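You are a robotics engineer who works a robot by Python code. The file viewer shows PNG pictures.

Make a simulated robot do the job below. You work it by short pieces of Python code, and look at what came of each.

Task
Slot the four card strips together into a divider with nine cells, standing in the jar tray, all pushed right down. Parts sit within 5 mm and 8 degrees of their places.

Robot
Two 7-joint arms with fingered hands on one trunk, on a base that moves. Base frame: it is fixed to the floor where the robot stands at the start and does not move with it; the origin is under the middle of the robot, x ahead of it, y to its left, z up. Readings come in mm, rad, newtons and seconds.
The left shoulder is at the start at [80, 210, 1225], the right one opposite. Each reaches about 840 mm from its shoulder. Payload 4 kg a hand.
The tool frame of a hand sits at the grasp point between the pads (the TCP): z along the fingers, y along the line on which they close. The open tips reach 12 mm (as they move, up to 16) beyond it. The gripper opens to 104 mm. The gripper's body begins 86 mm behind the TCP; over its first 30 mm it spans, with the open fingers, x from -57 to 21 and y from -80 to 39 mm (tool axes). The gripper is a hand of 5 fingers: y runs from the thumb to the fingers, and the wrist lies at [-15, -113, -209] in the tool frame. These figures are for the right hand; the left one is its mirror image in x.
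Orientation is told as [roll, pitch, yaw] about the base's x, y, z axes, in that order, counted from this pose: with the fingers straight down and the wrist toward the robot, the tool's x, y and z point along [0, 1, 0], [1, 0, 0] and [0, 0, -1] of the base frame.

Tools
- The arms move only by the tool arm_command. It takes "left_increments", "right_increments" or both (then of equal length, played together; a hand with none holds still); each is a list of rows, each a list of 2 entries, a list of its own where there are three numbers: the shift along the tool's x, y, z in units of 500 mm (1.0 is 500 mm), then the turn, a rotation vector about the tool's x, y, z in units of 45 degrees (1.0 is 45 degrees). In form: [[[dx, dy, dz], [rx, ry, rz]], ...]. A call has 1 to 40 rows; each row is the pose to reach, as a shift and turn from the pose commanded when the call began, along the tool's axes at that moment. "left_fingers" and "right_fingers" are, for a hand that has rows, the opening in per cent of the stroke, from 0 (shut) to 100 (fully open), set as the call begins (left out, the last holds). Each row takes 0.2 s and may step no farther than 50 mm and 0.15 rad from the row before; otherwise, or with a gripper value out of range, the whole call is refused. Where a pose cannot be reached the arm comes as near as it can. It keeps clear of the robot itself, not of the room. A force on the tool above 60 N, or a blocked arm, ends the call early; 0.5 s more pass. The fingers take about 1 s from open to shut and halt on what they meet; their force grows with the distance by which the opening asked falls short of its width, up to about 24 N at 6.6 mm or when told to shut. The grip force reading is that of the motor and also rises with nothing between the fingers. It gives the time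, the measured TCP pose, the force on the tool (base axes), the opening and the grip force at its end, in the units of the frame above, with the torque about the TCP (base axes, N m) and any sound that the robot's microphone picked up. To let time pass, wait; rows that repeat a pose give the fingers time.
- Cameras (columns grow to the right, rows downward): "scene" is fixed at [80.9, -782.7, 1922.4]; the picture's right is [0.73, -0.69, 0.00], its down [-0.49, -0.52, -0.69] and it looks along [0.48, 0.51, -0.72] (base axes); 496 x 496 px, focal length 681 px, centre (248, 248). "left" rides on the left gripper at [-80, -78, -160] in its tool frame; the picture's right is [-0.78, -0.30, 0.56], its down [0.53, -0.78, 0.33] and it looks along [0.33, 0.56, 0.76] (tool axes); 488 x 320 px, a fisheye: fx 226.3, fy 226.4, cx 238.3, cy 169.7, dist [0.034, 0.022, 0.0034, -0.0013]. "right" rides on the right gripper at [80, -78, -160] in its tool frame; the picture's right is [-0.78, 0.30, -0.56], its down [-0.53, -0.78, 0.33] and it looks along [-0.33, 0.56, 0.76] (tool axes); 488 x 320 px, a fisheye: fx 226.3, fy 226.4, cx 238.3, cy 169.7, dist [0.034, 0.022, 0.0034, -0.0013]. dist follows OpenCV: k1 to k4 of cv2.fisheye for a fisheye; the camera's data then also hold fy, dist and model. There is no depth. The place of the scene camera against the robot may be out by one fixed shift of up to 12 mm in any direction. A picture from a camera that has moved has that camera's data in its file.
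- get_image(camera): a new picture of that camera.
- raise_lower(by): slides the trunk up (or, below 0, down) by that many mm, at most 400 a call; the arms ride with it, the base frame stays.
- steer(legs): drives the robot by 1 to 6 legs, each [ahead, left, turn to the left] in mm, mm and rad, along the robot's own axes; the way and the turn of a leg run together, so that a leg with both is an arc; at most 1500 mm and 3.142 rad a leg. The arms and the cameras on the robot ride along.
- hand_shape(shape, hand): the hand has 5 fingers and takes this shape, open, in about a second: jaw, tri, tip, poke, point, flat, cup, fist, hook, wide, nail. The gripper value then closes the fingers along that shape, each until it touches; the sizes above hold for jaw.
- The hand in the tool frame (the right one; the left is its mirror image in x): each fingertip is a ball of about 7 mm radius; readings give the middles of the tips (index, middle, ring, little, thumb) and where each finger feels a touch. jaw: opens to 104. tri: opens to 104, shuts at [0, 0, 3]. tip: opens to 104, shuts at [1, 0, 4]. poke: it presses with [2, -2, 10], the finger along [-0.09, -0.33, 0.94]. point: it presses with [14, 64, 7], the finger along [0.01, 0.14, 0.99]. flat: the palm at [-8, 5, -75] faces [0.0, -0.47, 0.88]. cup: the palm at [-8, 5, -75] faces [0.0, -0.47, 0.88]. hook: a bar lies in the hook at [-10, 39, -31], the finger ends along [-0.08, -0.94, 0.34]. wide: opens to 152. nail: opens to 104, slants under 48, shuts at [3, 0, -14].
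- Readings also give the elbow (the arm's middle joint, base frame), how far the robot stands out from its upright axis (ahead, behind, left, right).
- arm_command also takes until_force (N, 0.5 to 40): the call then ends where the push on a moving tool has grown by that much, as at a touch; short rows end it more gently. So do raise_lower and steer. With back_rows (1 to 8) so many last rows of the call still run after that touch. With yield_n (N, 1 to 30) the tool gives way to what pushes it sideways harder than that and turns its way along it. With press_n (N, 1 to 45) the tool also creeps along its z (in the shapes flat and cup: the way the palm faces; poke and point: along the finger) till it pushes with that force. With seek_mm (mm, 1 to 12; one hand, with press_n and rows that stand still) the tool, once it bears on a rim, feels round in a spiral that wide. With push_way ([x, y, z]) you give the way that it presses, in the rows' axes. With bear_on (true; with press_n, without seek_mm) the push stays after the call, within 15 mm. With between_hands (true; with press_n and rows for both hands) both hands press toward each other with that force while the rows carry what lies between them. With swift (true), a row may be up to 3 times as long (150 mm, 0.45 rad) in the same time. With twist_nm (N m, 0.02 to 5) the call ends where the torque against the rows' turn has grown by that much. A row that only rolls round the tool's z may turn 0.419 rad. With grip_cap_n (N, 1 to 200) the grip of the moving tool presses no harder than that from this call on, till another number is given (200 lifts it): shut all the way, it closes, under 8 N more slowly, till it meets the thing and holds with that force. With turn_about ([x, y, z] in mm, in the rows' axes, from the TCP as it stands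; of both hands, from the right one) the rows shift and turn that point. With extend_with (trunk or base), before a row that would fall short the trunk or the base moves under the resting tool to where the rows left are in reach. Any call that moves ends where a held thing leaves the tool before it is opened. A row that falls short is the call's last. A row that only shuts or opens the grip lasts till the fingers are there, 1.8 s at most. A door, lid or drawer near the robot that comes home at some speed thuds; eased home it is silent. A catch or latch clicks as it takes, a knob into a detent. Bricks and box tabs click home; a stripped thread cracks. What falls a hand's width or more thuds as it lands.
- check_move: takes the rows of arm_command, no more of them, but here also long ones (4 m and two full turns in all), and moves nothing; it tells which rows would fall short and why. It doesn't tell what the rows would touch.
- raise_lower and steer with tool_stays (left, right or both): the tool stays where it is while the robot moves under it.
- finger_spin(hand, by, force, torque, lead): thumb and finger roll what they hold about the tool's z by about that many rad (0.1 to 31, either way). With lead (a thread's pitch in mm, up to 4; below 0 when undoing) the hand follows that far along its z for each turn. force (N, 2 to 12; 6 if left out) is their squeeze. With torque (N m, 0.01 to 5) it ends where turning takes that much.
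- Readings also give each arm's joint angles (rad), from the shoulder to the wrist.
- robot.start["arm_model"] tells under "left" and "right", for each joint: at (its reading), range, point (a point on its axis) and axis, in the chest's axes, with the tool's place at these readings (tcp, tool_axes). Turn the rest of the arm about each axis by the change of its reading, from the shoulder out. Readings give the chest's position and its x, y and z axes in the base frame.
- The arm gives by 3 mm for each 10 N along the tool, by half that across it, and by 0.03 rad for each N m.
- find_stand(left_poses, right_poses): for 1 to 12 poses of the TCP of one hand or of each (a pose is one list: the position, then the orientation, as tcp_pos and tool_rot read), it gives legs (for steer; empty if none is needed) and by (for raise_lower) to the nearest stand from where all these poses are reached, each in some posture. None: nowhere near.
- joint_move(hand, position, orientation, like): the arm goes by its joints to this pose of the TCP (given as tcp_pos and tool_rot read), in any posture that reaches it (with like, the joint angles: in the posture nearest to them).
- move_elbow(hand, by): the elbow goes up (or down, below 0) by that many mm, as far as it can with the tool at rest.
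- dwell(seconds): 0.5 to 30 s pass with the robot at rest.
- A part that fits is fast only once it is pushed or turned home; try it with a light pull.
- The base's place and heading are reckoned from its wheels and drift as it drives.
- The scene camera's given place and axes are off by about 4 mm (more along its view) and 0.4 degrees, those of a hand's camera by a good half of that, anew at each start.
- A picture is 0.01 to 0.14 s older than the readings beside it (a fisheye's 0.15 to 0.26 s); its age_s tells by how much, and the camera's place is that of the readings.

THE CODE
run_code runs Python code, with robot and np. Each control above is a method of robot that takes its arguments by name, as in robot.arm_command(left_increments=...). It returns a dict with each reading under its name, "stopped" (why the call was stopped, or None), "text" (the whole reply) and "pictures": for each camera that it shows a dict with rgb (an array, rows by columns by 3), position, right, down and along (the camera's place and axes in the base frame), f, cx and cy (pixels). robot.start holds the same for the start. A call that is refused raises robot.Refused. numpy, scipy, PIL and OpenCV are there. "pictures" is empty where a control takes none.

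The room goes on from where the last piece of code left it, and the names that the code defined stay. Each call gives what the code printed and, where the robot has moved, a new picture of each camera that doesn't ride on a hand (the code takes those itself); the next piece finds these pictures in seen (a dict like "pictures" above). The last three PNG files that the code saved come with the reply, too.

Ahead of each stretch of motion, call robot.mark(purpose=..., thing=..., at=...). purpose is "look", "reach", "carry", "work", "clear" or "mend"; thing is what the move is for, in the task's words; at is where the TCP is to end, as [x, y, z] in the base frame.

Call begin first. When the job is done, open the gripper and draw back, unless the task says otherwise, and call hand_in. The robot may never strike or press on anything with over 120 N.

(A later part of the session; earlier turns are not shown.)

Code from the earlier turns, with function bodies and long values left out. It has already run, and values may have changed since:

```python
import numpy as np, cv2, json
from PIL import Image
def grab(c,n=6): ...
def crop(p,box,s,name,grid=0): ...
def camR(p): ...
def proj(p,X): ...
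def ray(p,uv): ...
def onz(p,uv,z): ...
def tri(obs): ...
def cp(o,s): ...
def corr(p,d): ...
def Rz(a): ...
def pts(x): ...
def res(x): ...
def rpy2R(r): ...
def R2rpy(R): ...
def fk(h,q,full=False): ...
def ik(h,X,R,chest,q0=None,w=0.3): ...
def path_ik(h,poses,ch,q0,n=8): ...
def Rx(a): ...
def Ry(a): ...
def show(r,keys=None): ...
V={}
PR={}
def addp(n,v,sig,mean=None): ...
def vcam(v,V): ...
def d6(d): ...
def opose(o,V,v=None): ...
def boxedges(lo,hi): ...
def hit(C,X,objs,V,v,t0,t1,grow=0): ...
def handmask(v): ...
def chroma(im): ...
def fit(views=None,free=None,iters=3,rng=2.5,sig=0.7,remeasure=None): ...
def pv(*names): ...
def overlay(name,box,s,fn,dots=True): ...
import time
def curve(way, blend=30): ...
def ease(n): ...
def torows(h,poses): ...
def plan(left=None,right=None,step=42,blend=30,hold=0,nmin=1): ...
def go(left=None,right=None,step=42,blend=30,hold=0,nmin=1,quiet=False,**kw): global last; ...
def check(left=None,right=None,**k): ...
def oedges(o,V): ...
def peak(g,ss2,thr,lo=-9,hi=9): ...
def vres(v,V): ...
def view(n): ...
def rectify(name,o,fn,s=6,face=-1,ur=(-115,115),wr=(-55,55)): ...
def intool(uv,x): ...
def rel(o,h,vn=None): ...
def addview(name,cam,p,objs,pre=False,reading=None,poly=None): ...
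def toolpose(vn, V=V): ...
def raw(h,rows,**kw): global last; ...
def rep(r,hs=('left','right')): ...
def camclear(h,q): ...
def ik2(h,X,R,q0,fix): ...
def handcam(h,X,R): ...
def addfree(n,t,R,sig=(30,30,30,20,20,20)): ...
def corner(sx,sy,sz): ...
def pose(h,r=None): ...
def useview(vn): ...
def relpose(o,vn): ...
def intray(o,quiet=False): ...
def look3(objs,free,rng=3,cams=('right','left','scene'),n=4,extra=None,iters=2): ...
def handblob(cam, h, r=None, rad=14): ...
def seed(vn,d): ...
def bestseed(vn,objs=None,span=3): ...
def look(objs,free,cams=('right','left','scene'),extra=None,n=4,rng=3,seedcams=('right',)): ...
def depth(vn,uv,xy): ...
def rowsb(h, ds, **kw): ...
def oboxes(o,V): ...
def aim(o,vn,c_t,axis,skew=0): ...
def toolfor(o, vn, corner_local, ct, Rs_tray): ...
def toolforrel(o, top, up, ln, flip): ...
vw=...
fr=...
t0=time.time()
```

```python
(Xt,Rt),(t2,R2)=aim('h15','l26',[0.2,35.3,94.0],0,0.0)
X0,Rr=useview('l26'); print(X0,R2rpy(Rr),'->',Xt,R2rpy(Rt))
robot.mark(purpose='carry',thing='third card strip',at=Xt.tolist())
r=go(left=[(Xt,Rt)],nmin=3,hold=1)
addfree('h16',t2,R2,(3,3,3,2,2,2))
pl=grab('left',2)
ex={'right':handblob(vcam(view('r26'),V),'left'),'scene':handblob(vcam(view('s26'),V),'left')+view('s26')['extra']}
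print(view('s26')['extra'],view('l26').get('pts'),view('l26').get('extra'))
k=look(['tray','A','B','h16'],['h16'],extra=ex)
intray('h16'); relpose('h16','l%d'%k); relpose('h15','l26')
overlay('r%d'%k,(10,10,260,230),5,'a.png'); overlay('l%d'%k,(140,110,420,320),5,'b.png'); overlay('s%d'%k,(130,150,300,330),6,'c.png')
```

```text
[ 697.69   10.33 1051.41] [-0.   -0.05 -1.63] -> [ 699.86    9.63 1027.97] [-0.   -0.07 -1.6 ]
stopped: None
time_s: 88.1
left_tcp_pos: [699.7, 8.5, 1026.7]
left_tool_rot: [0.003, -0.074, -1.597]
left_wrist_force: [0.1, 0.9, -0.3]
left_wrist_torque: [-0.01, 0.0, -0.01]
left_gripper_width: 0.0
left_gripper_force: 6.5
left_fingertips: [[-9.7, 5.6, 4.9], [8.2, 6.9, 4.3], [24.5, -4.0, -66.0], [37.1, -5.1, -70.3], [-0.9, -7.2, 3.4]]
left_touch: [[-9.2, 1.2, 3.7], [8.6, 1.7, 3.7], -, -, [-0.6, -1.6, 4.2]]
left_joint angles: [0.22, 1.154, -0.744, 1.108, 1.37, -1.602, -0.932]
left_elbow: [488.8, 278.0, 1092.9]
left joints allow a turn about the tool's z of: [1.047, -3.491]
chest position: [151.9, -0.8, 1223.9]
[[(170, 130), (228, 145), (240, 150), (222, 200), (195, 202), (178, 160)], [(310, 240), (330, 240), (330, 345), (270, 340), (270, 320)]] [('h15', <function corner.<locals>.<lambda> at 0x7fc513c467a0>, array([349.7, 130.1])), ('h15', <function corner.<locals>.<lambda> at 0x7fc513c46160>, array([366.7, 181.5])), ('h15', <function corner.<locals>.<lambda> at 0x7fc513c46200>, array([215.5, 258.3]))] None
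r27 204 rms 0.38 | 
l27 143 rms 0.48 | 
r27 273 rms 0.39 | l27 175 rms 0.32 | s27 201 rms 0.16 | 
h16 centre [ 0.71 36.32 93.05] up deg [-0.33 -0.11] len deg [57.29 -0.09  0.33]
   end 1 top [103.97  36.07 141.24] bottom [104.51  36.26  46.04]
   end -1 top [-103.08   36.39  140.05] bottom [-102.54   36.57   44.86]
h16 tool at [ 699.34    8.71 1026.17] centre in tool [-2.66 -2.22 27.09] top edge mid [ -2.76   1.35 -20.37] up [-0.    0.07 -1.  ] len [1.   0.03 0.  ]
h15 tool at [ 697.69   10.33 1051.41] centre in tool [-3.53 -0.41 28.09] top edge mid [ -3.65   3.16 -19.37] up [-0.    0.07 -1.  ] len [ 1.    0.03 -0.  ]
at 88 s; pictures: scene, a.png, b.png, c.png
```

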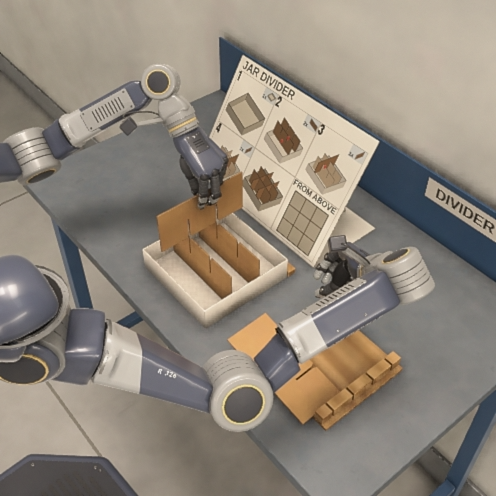

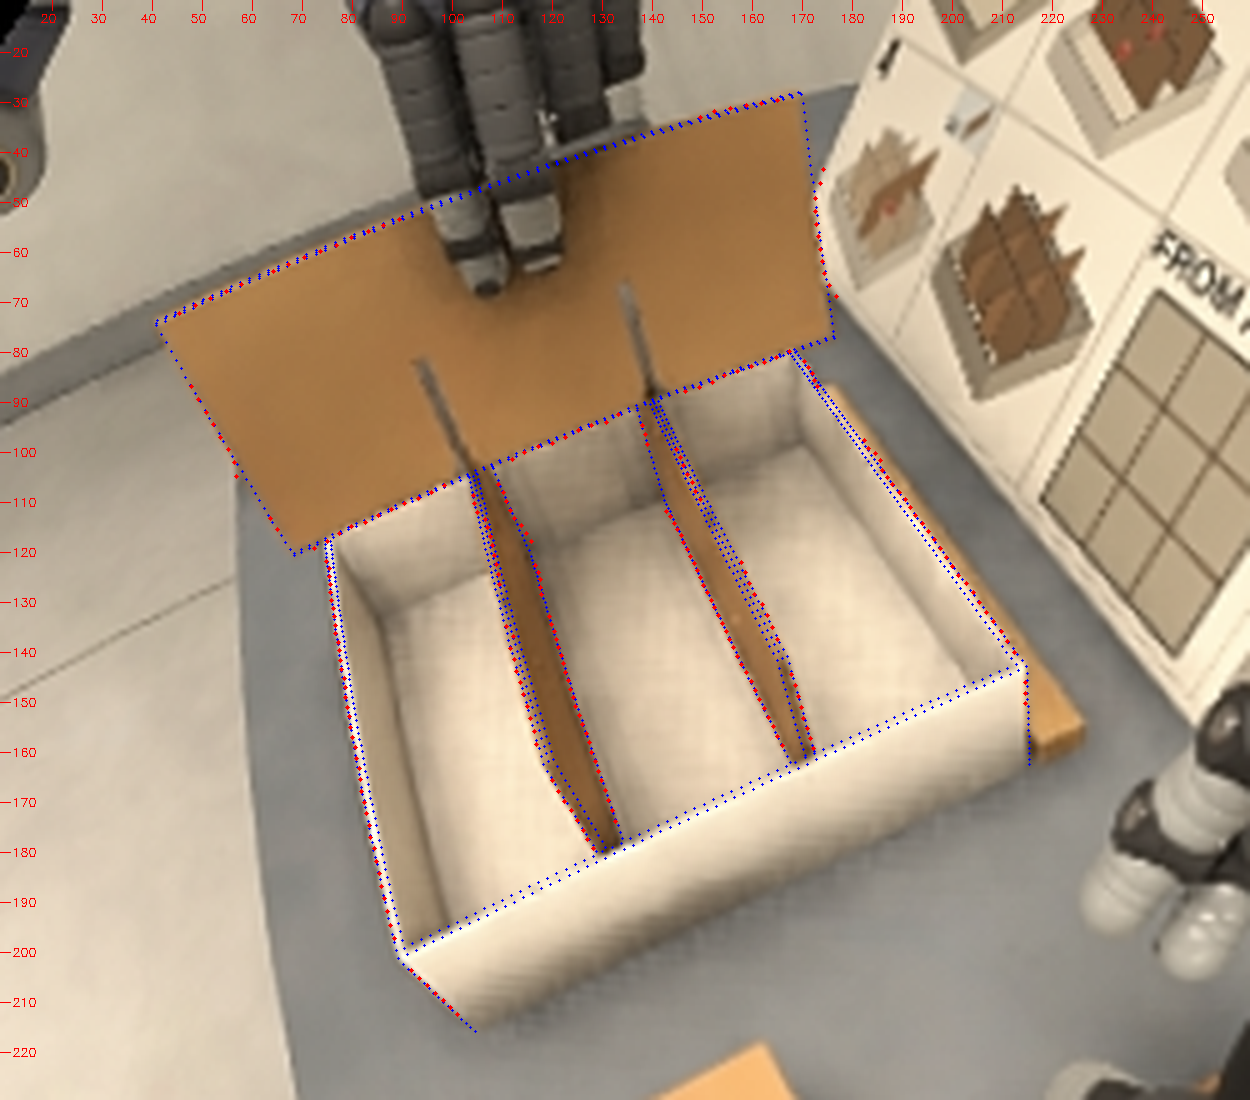

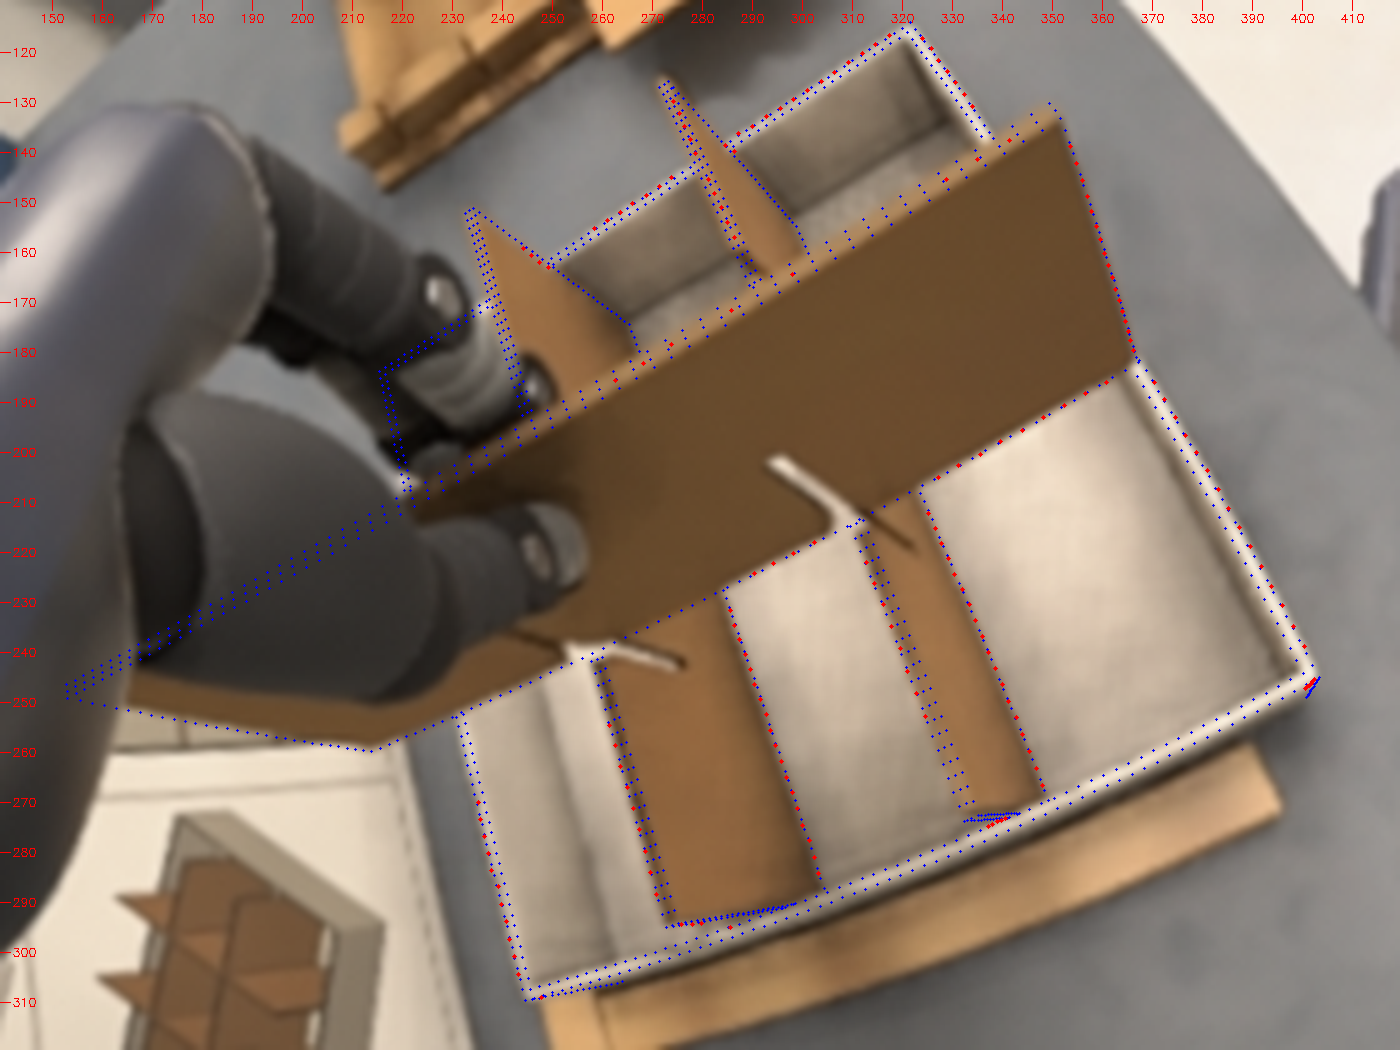

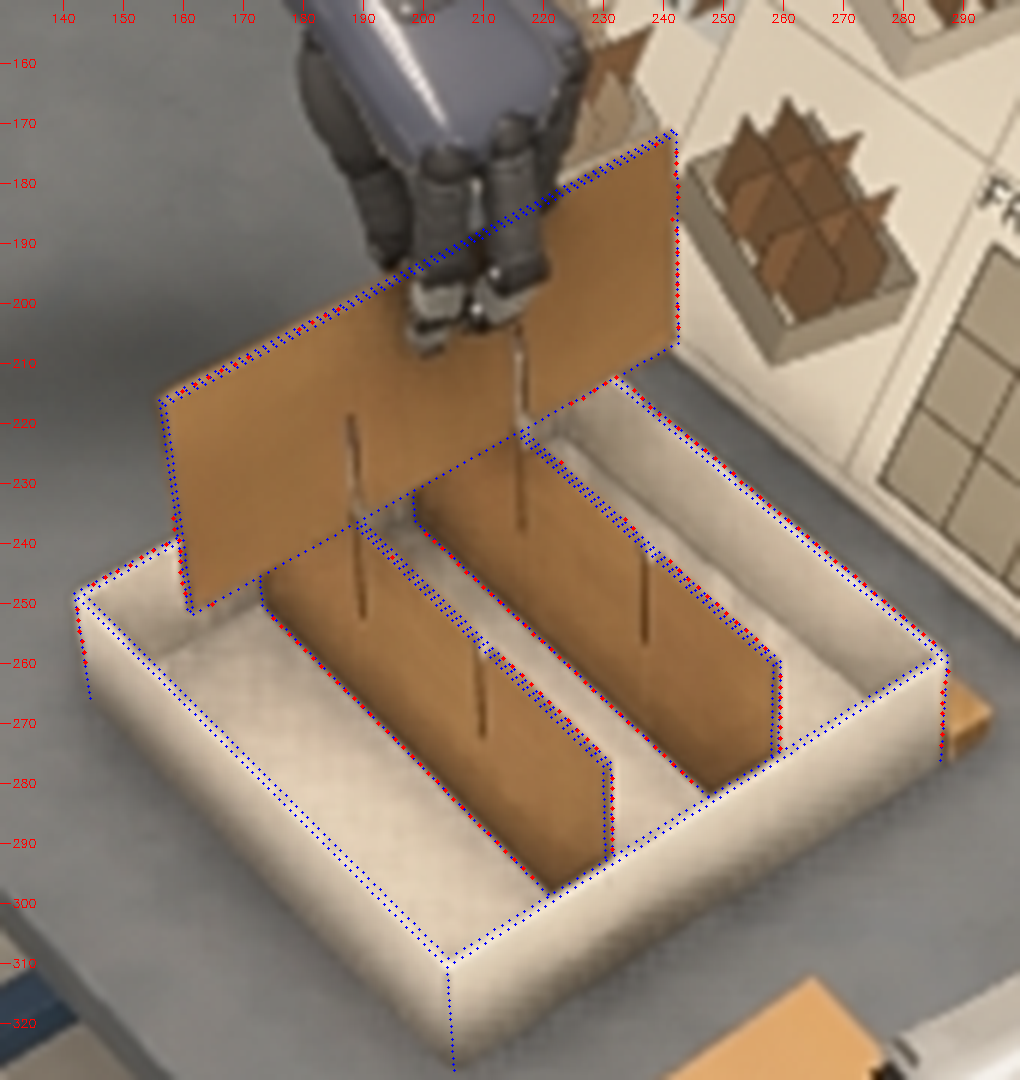

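```python
T,RT=opose('tray',V)
d1=RT@[-0.6,-0.9,-2]; d2=RT@[-0.6,-0.9,-38]
X0,Rr=useview('l27')
robot.mark(purpose='work',thing='third card strip',at=(X0+d2).tolist())
r=rowsb('left',[d1]+[d1+(d2-d1)*s for s in np.linspace(0,1,7)[1:]]+[d2],until_force=3)
t,R=opose('h16',V); addfree('h17',t+d2,R,(3,3,3,2,2,2))
def exm(h='left',cams=('right',)):
    e={'scene':handblob(vcam(view('s26'),V),h)+view('s26')['extra'][1:]}
    e['right']=handblob(vcam(view('r26'),V),h); return e
k=look(['tray','A','B','h17'],['h17','A','B'],extra=exm())
intray('h17'); intray('A'); intray('B'); relpose('h17','l%d'%k)
overlay('r%d'%k,(10,10,260,230),5,'a.png'); overlay('l%d'%k,(140,90,440,320),5,'b.png'); overlay('s%d'%k,(130,150,300,330),6,'c.png')
```

```text
stopped: None
time_s: 90.1
left_tcp_pos: [698.3, 6.6, 990.2]
left_tool_rot: [0.003, -0.074, -1.597]
left_wrist_force: [-0.1, -0.5, 0.1]
left_wrist_torque: [0.02, 0.02, 0.01]
left_gripper_width: 0.0
left_gripper_force: 5.9
left_fingertips: [[-9.7, 5.6, 4.9], [8.2, 6.9, 4.3], [24.5, -4.0, -66.0], [37.1, -5.1, -70.3], [-0.9, -7.2, 3.4]]
left_touch: [[-7.9, 0.9, 4.2], [8.1, 1.8, 4.1], -, -, [-0.9, -2.4, 4.1]]
left_joint angles: [0.232, 1.082, -0.784, 1.105, 1.349, -1.543, -0.983]
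left_elbow: [478.2, 282.6, 1074.0]
chest position: [152.4, -0.4, 1225.7]
r28 65 rms 0.3 | 
l28 69 rms 0.35 | 
r28 214 rms 0.37 | l28 184 rms 0.38 | s28 204 rms 0.24 | 
h17 centre [-0.12 34.84 56.13] up deg [-0.26 -0.14] len deg [57.3  -0.15  0.26]
   end 1 top [103.19  34.46 104.2 ] bottom [103.63  34.69   9.  ]
   end -1 top [-103.86   34.99  103.26] bottom [-103.43   35.22    8.06]
A centre [33.98 -0.2  -3.27] up deg [ 0.   -0.01] len deg [ 0.71 57.29  0.01]
   end 1 top [ 35.26 103.31  44.34] bottom [ 35.26 103.32 -50.85]
   end -1 top [  32.7  -103.73   44.32] bottom [  32.7  -103.71  -50.88]
B centre [-35.14   1.88  -4.25] up deg [-0.02  0.  ] len deg [ 1.21 57.28 -0.  ]
   end 1 top [-32.97 105.39  43.34] bottom [-32.94 105.38 -51.85]
   end -1 top [ -37.34 -101.62   43.36] bottom [ -37.31 -101.63  -51.84]
h17 tool at [698.76   7.35 992.03] centre in tool [-2.98 -2.39 29.86] top edge mid [ -3.06   1.25 -17.6 ] up [-0.    0.08 -1.  ] len [1.   0.03 0.  ]
at 90 s; pictures: scene, a.png, b.png, c.png
```

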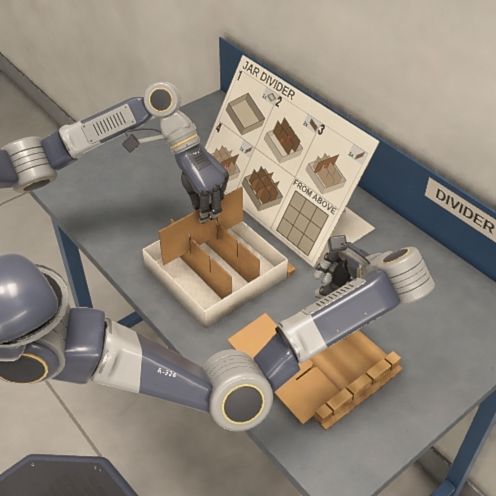

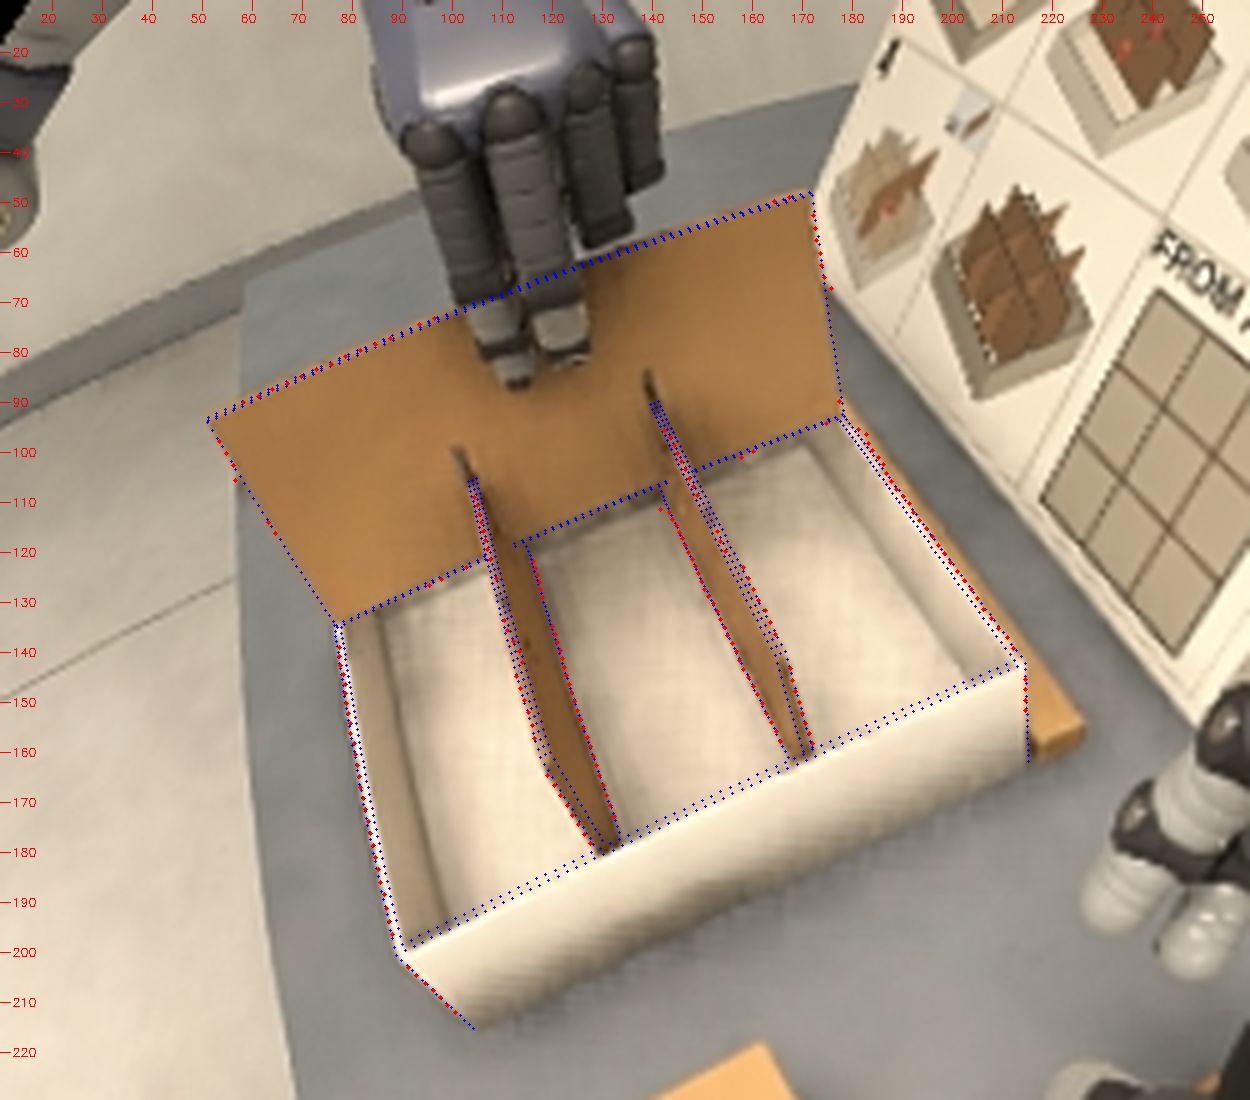

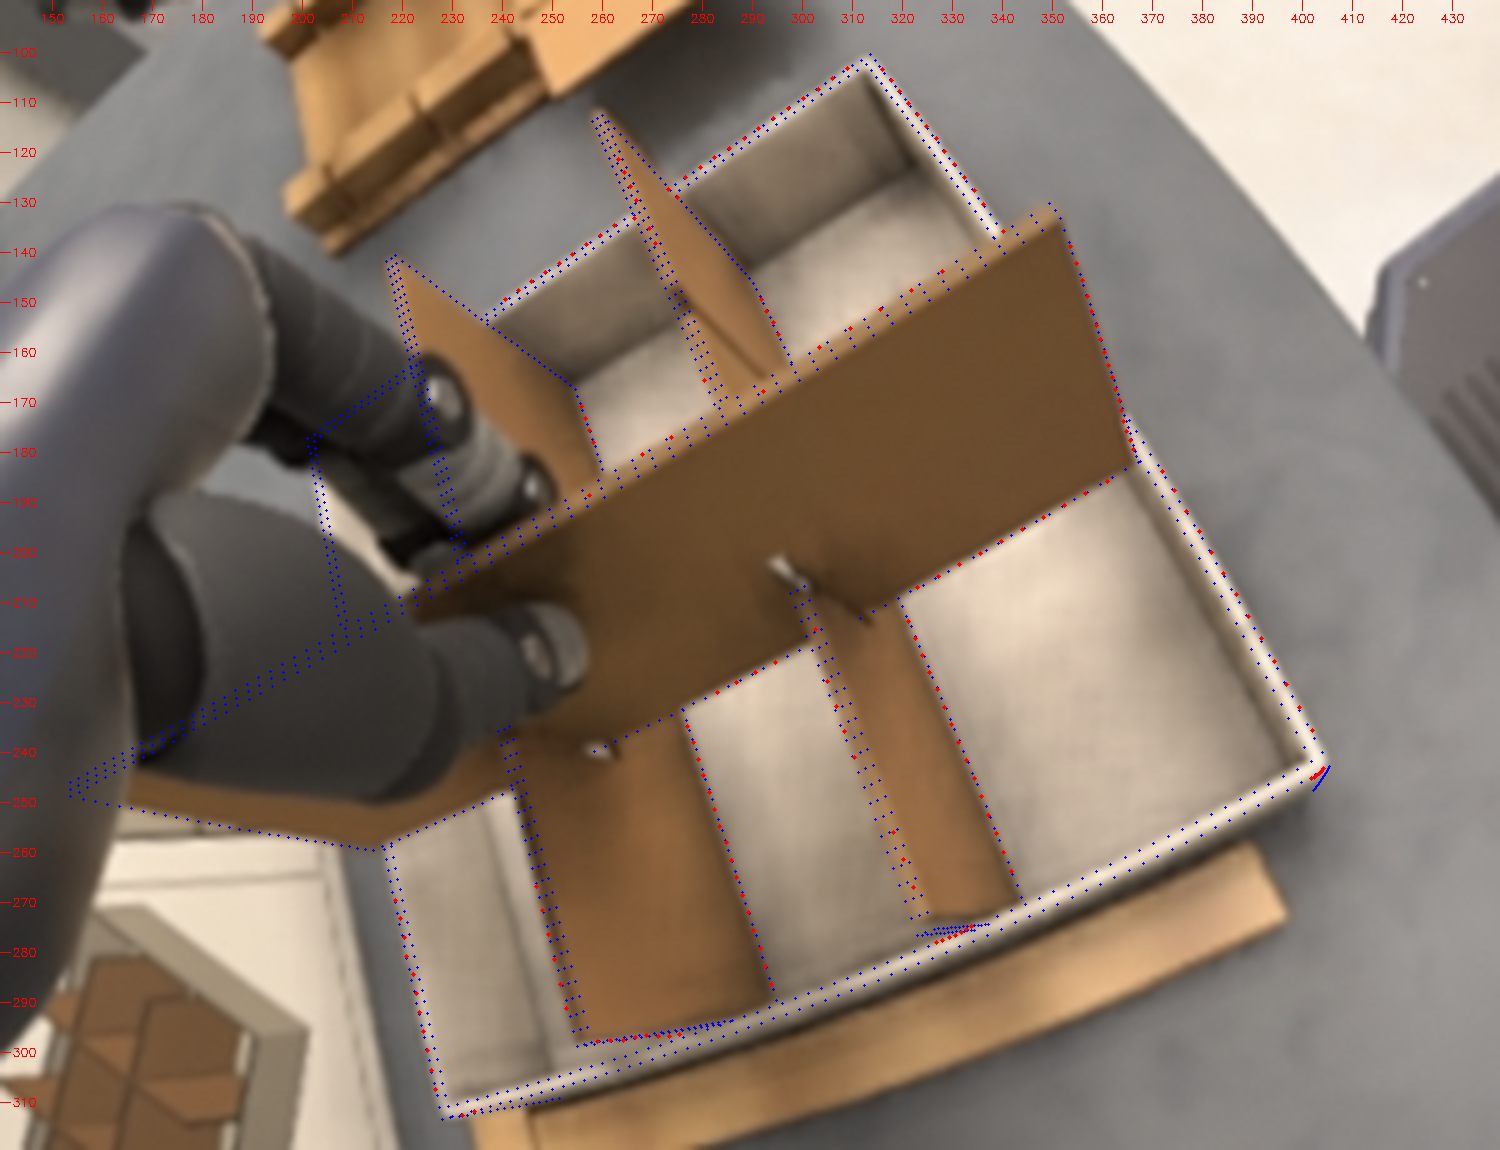

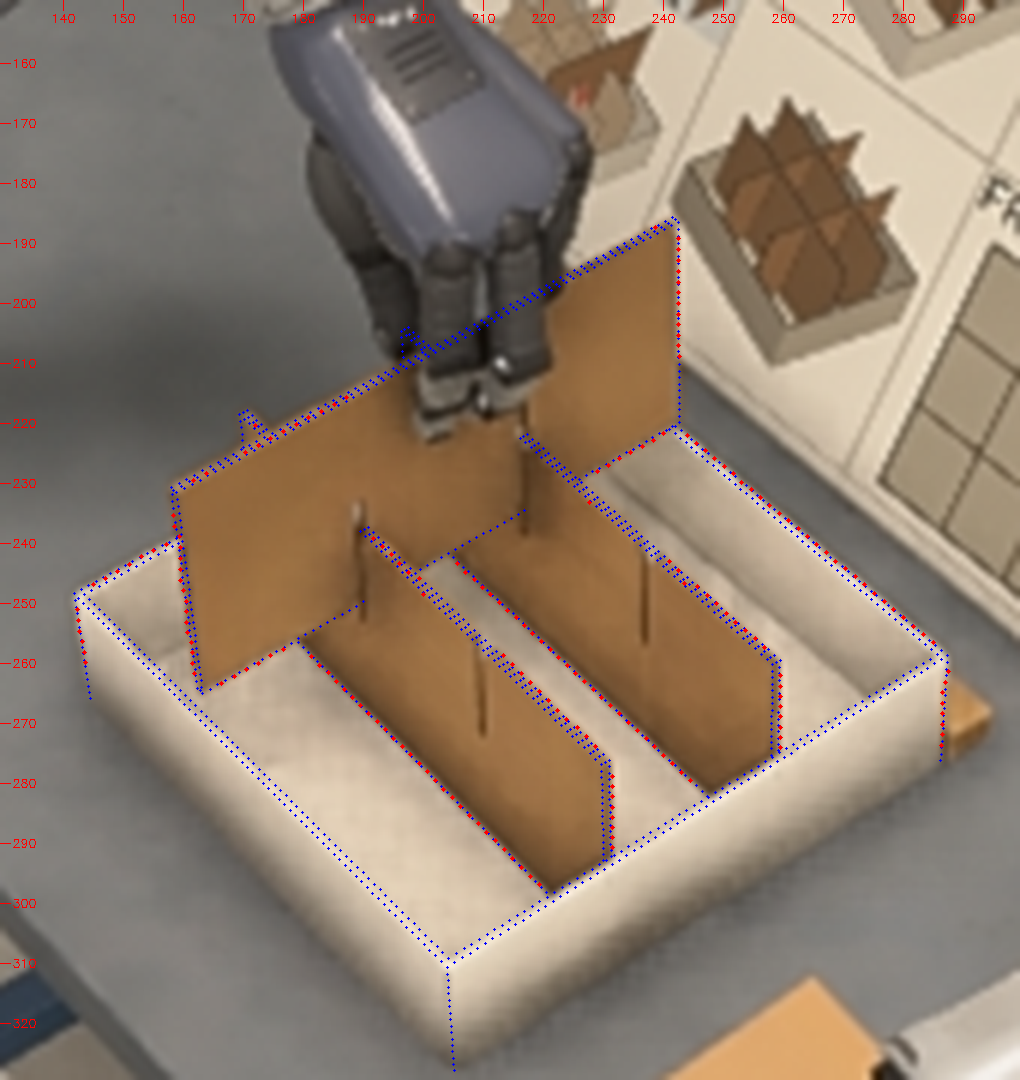

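```python
d1=RT@[0,0.3,-3]; d2=RT@[0,0.3,-21]
X0,Rr=useview('l28')
robot.mark(purpose='work',thing='third card strip',at=(X0+d2).tolist())
r=rowsb('left',[d1]+[d1+(d2-d1)*s for s in np.linspace(0,1,6)[1:]]+[d2],until_force=4)
t,R=opose('h17',V); addfree('h18',t+d2,R,(3,3,3,2,2,2))
k=look(['tray','A','B','h18'],['h18'],extra=exm())
intray('h18'); relpose('h18','l%d'%k)
overlay('r%d'%k,(10,10,260,230),5,'a.png'); overlay('l%d'%k,(140,70,440,320),4,'b.png'); overlay('s%d'%k,(130,150,300,330),5,'c.png')
```

```text
stopped: None
time_s: 91.7
left_tcp_pos: [698.7, 7.2, 967.5]
left_tool_rot: [0.0, -0.072, -1.598]
left_wrist_force: [1.3, -0.3, 0.0]
left_wrist_torque: [0.02, -0.01, -0.01]
left_gripper_width: 0.0
left_gripper_force: 6.5
left_fingertips: [[-9.7, 5.6, 4.9], [8.2, 6.9, 4.3], [24.5, -4.0, -66.0], [37.1, -5.1, -70.3], [-0.9, -7.2, 3.4]]
left_touch: [[-9.4, 0.9, 4.4], [7.6, 1.6, 4.1], -, -, [-0.6, -2.1, 4.2]]
left_joint angles: [0.236, 1.042, -0.792, 1.094, 1.33, -1.515, -1.019]
left_elbow: [469.4, 280.5, 1063.0]
chest position: [152.5, -0.5, 1225.7]
r29 163 rms 0.36 | 
l29 139 rms 0.41 | 
r29 213 rms 0.36 | l29 181 rms 0.39 | s29 194 rms 0.21 | 
h18 centre [-0.03 35.11 34.95] up deg [-0.43 -0.08] len deg [57.29 -0.13  0.43]
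   end 1 top [103.13  34.81  83.32] bottom [103.85  34.94 -11.87]
   end -1 top [-103.91   35.29   81.77] bottom [-103.2    35.42  -13.43]
h18 tool at [698.83   7.73 969.02] centre in tool [-2.9  -2.09 28.06] top edge mid [ -3.2    1.42 -19.41] up [-0.01  0.07 -1.  ] len [ 1.    0.03 -0.  ]
at 92 s; pictures: scene, a.png, b.png, c.png
```

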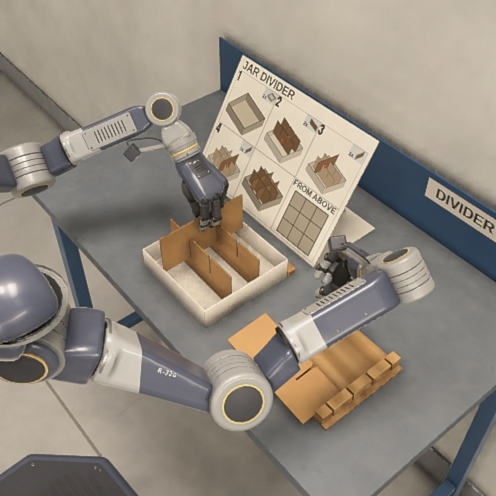

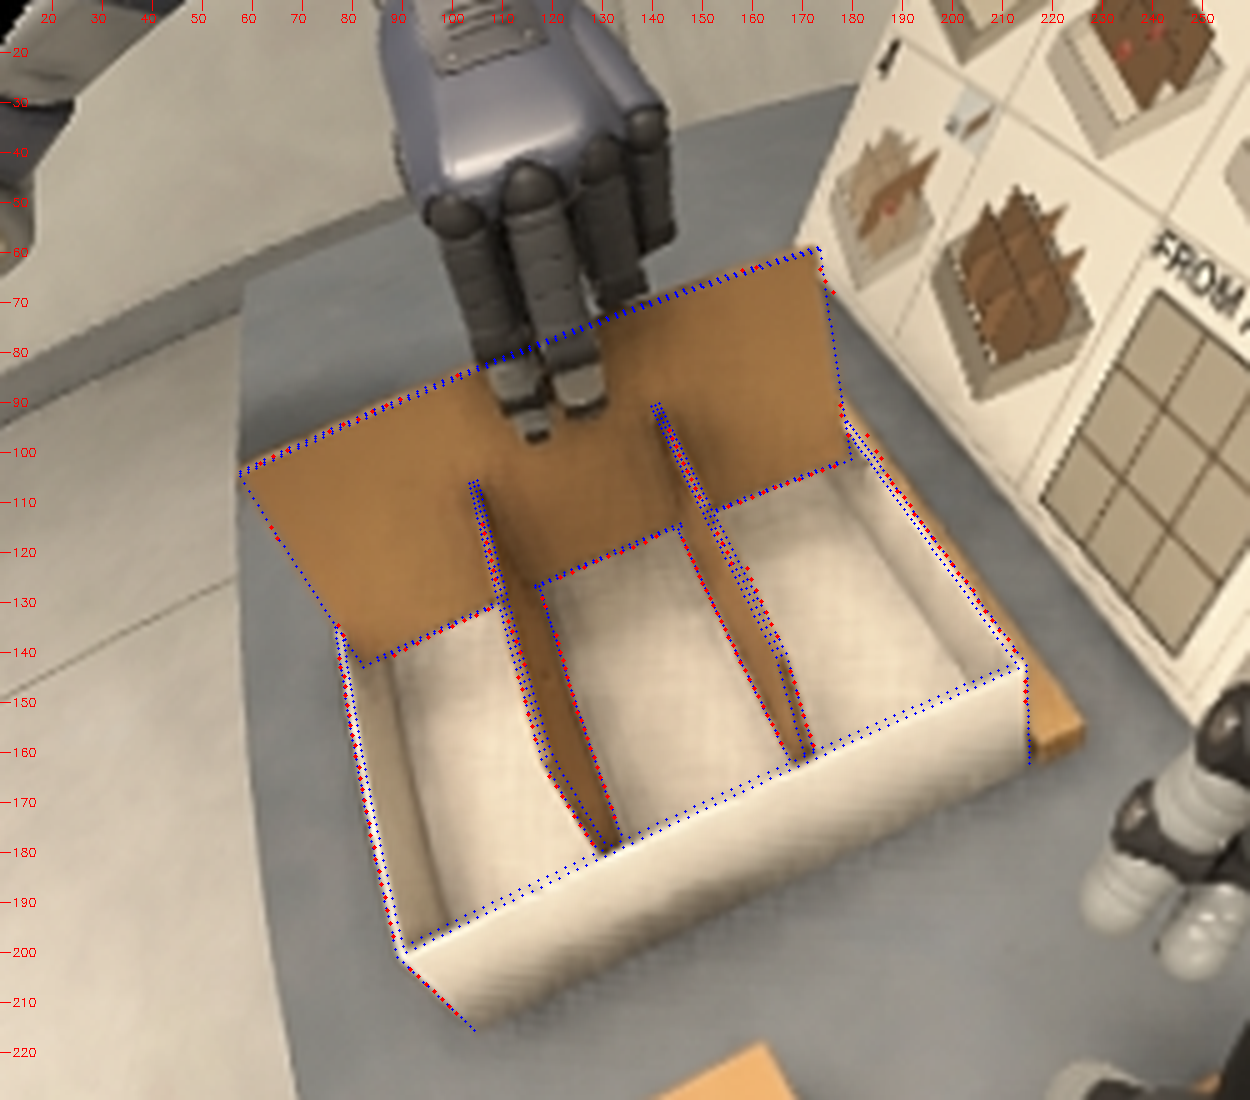

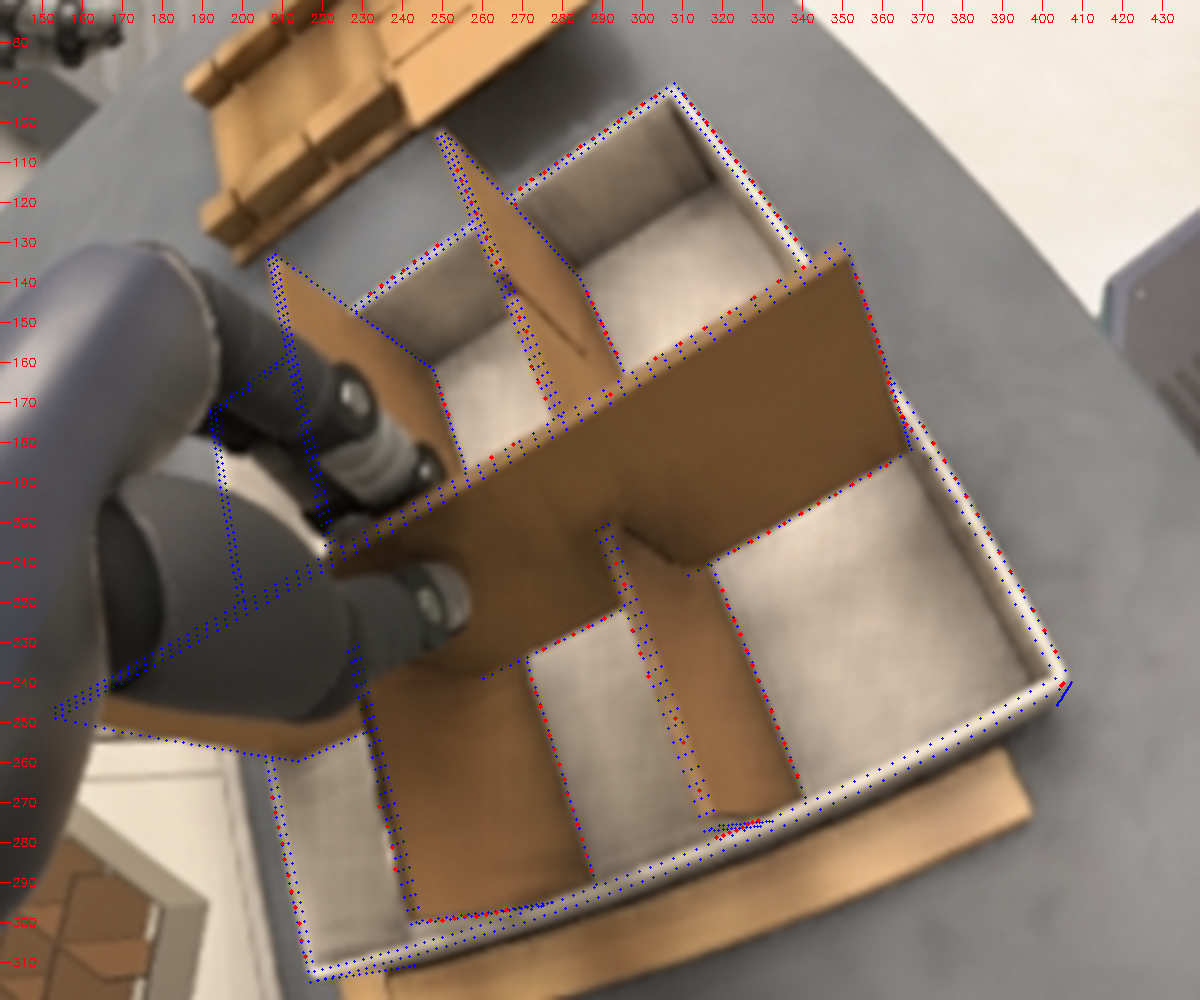

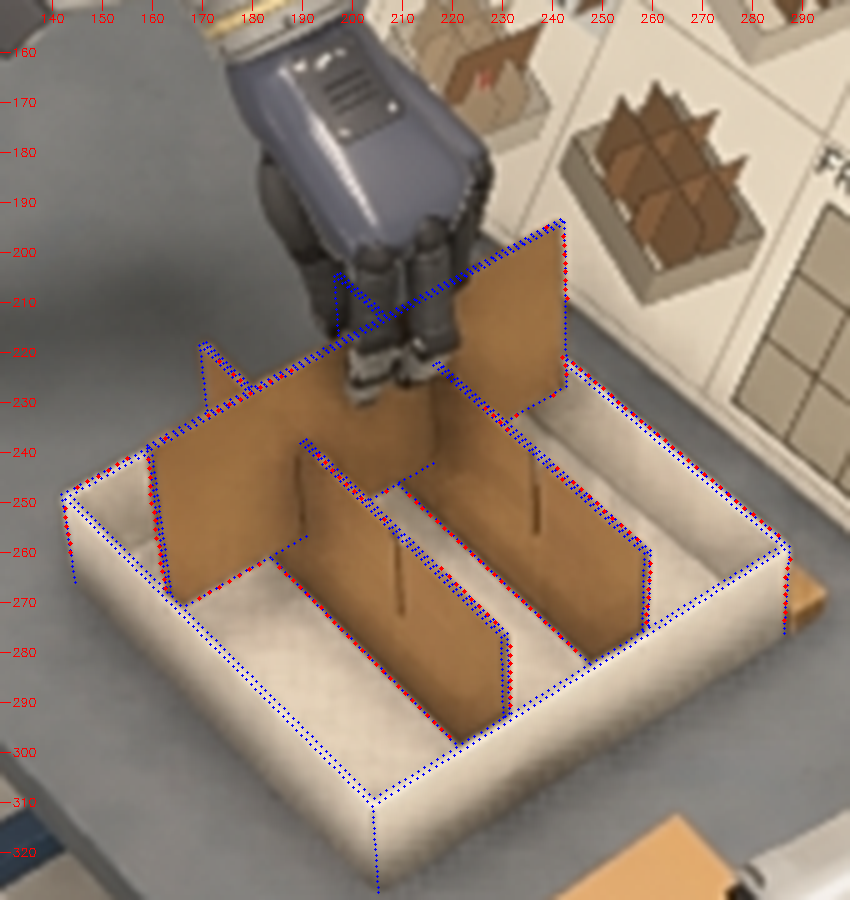

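```python
d2=RT@[0,0,-42]
X0,Rr=useview('l29')
robot.mark(purpose='work',thing='third card strip',at=(X0+RT@[0,0,-39]).tolist())
r=rowsb('left',[RT@[0,0,-z] for z in (5,10,15,20,25,30,34,37,39,41,42.5)],until_force=5)
dz=pose('left')[0][2]-X0[2]; print(dz)
t,R=opose('h18',V); addfree('C',t+[0,0,max(dz,-39)],R,(3,3,3,2,2,2))
k=look(['tray','A','B','C'],['C'],extra=exm())
intray('C'); relpose('C','l%d'%k)
overlay('r%d'%k,(10,10,260,230),5,'a.png'); overlay('l%d'%k,(140,70,440,320),4,'b.png'); overlay('s%d'%k,(130,150,300,330),5,'c.png')
```

```text
stopped: stopped in row 11 (left hand): the force on the tool changed by as much as was asked; the commanded pose now lies on the row's line, as far along as the tool got
time_s: 94.7
left_tcp_pos: [698.4, 8.5, 931.1]
left_tool_rot: [0.003, -0.074, -1.596]
left_wrist_force: [-0.3, -0.5, 1.3]
left_wrist_torque: [-0.01, 0.0, 0.01]
left_gripper_width: 0.0
left_gripper_force: 6.2
left_fingertips: [[-9.7, 5.6, 4.9], [8.2, 6.9, 4.3], [24.5, -4.0, -66.0], [37.1, -5.1, -70.3], [-0.9, -7.2, 3.4]]
left_touch: [[-9.2, 0.5, 4.3], [7.7, 2.2, 4.7], -, -, [-0.7, -1.8, 3.5]]
left_joint angles: [0.23, 0.981, -0.803, 1.056, 1.299, -1.463, -1.086]
left_elbow: [460.0, 279.1, 1049.5]
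chest position: [152.2, -0.5, 1225.7]
stopped in row 11 (left hand): the force on the tool changed by as much as was asked; the commanded pose now lies on the row's line, as far along as the tool got
-37.92039895313553
r30 163 rms 0.37 | 
l30 129 rms 0.22 | 
r30 200 rms 0.32 | l30 156 rms 0.24 | s30 189 rms 0.25 | 
C centre [-0.11 34.41 -4.11] up deg [0.38 0.14] len deg [57.29  0.13 -0.38]
   end 1 top [103.73  34.76  42.8 ] bottom [103.1   34.53 -52.39]
   end -1 top [-103.31   34.29   44.18] bottom [-103.95   34.06  -51.02]
C tool at [698.53  10.1  931.74] centre in tool [-2.64  0.79 30.05] top edge mid [ -2.25   4.2  -17.42] up [ 0.01  0.07 -1.  ] len [1.   0.03 0.01]
at 95 s; pictures: scene, a.png, b.png, c.png
```

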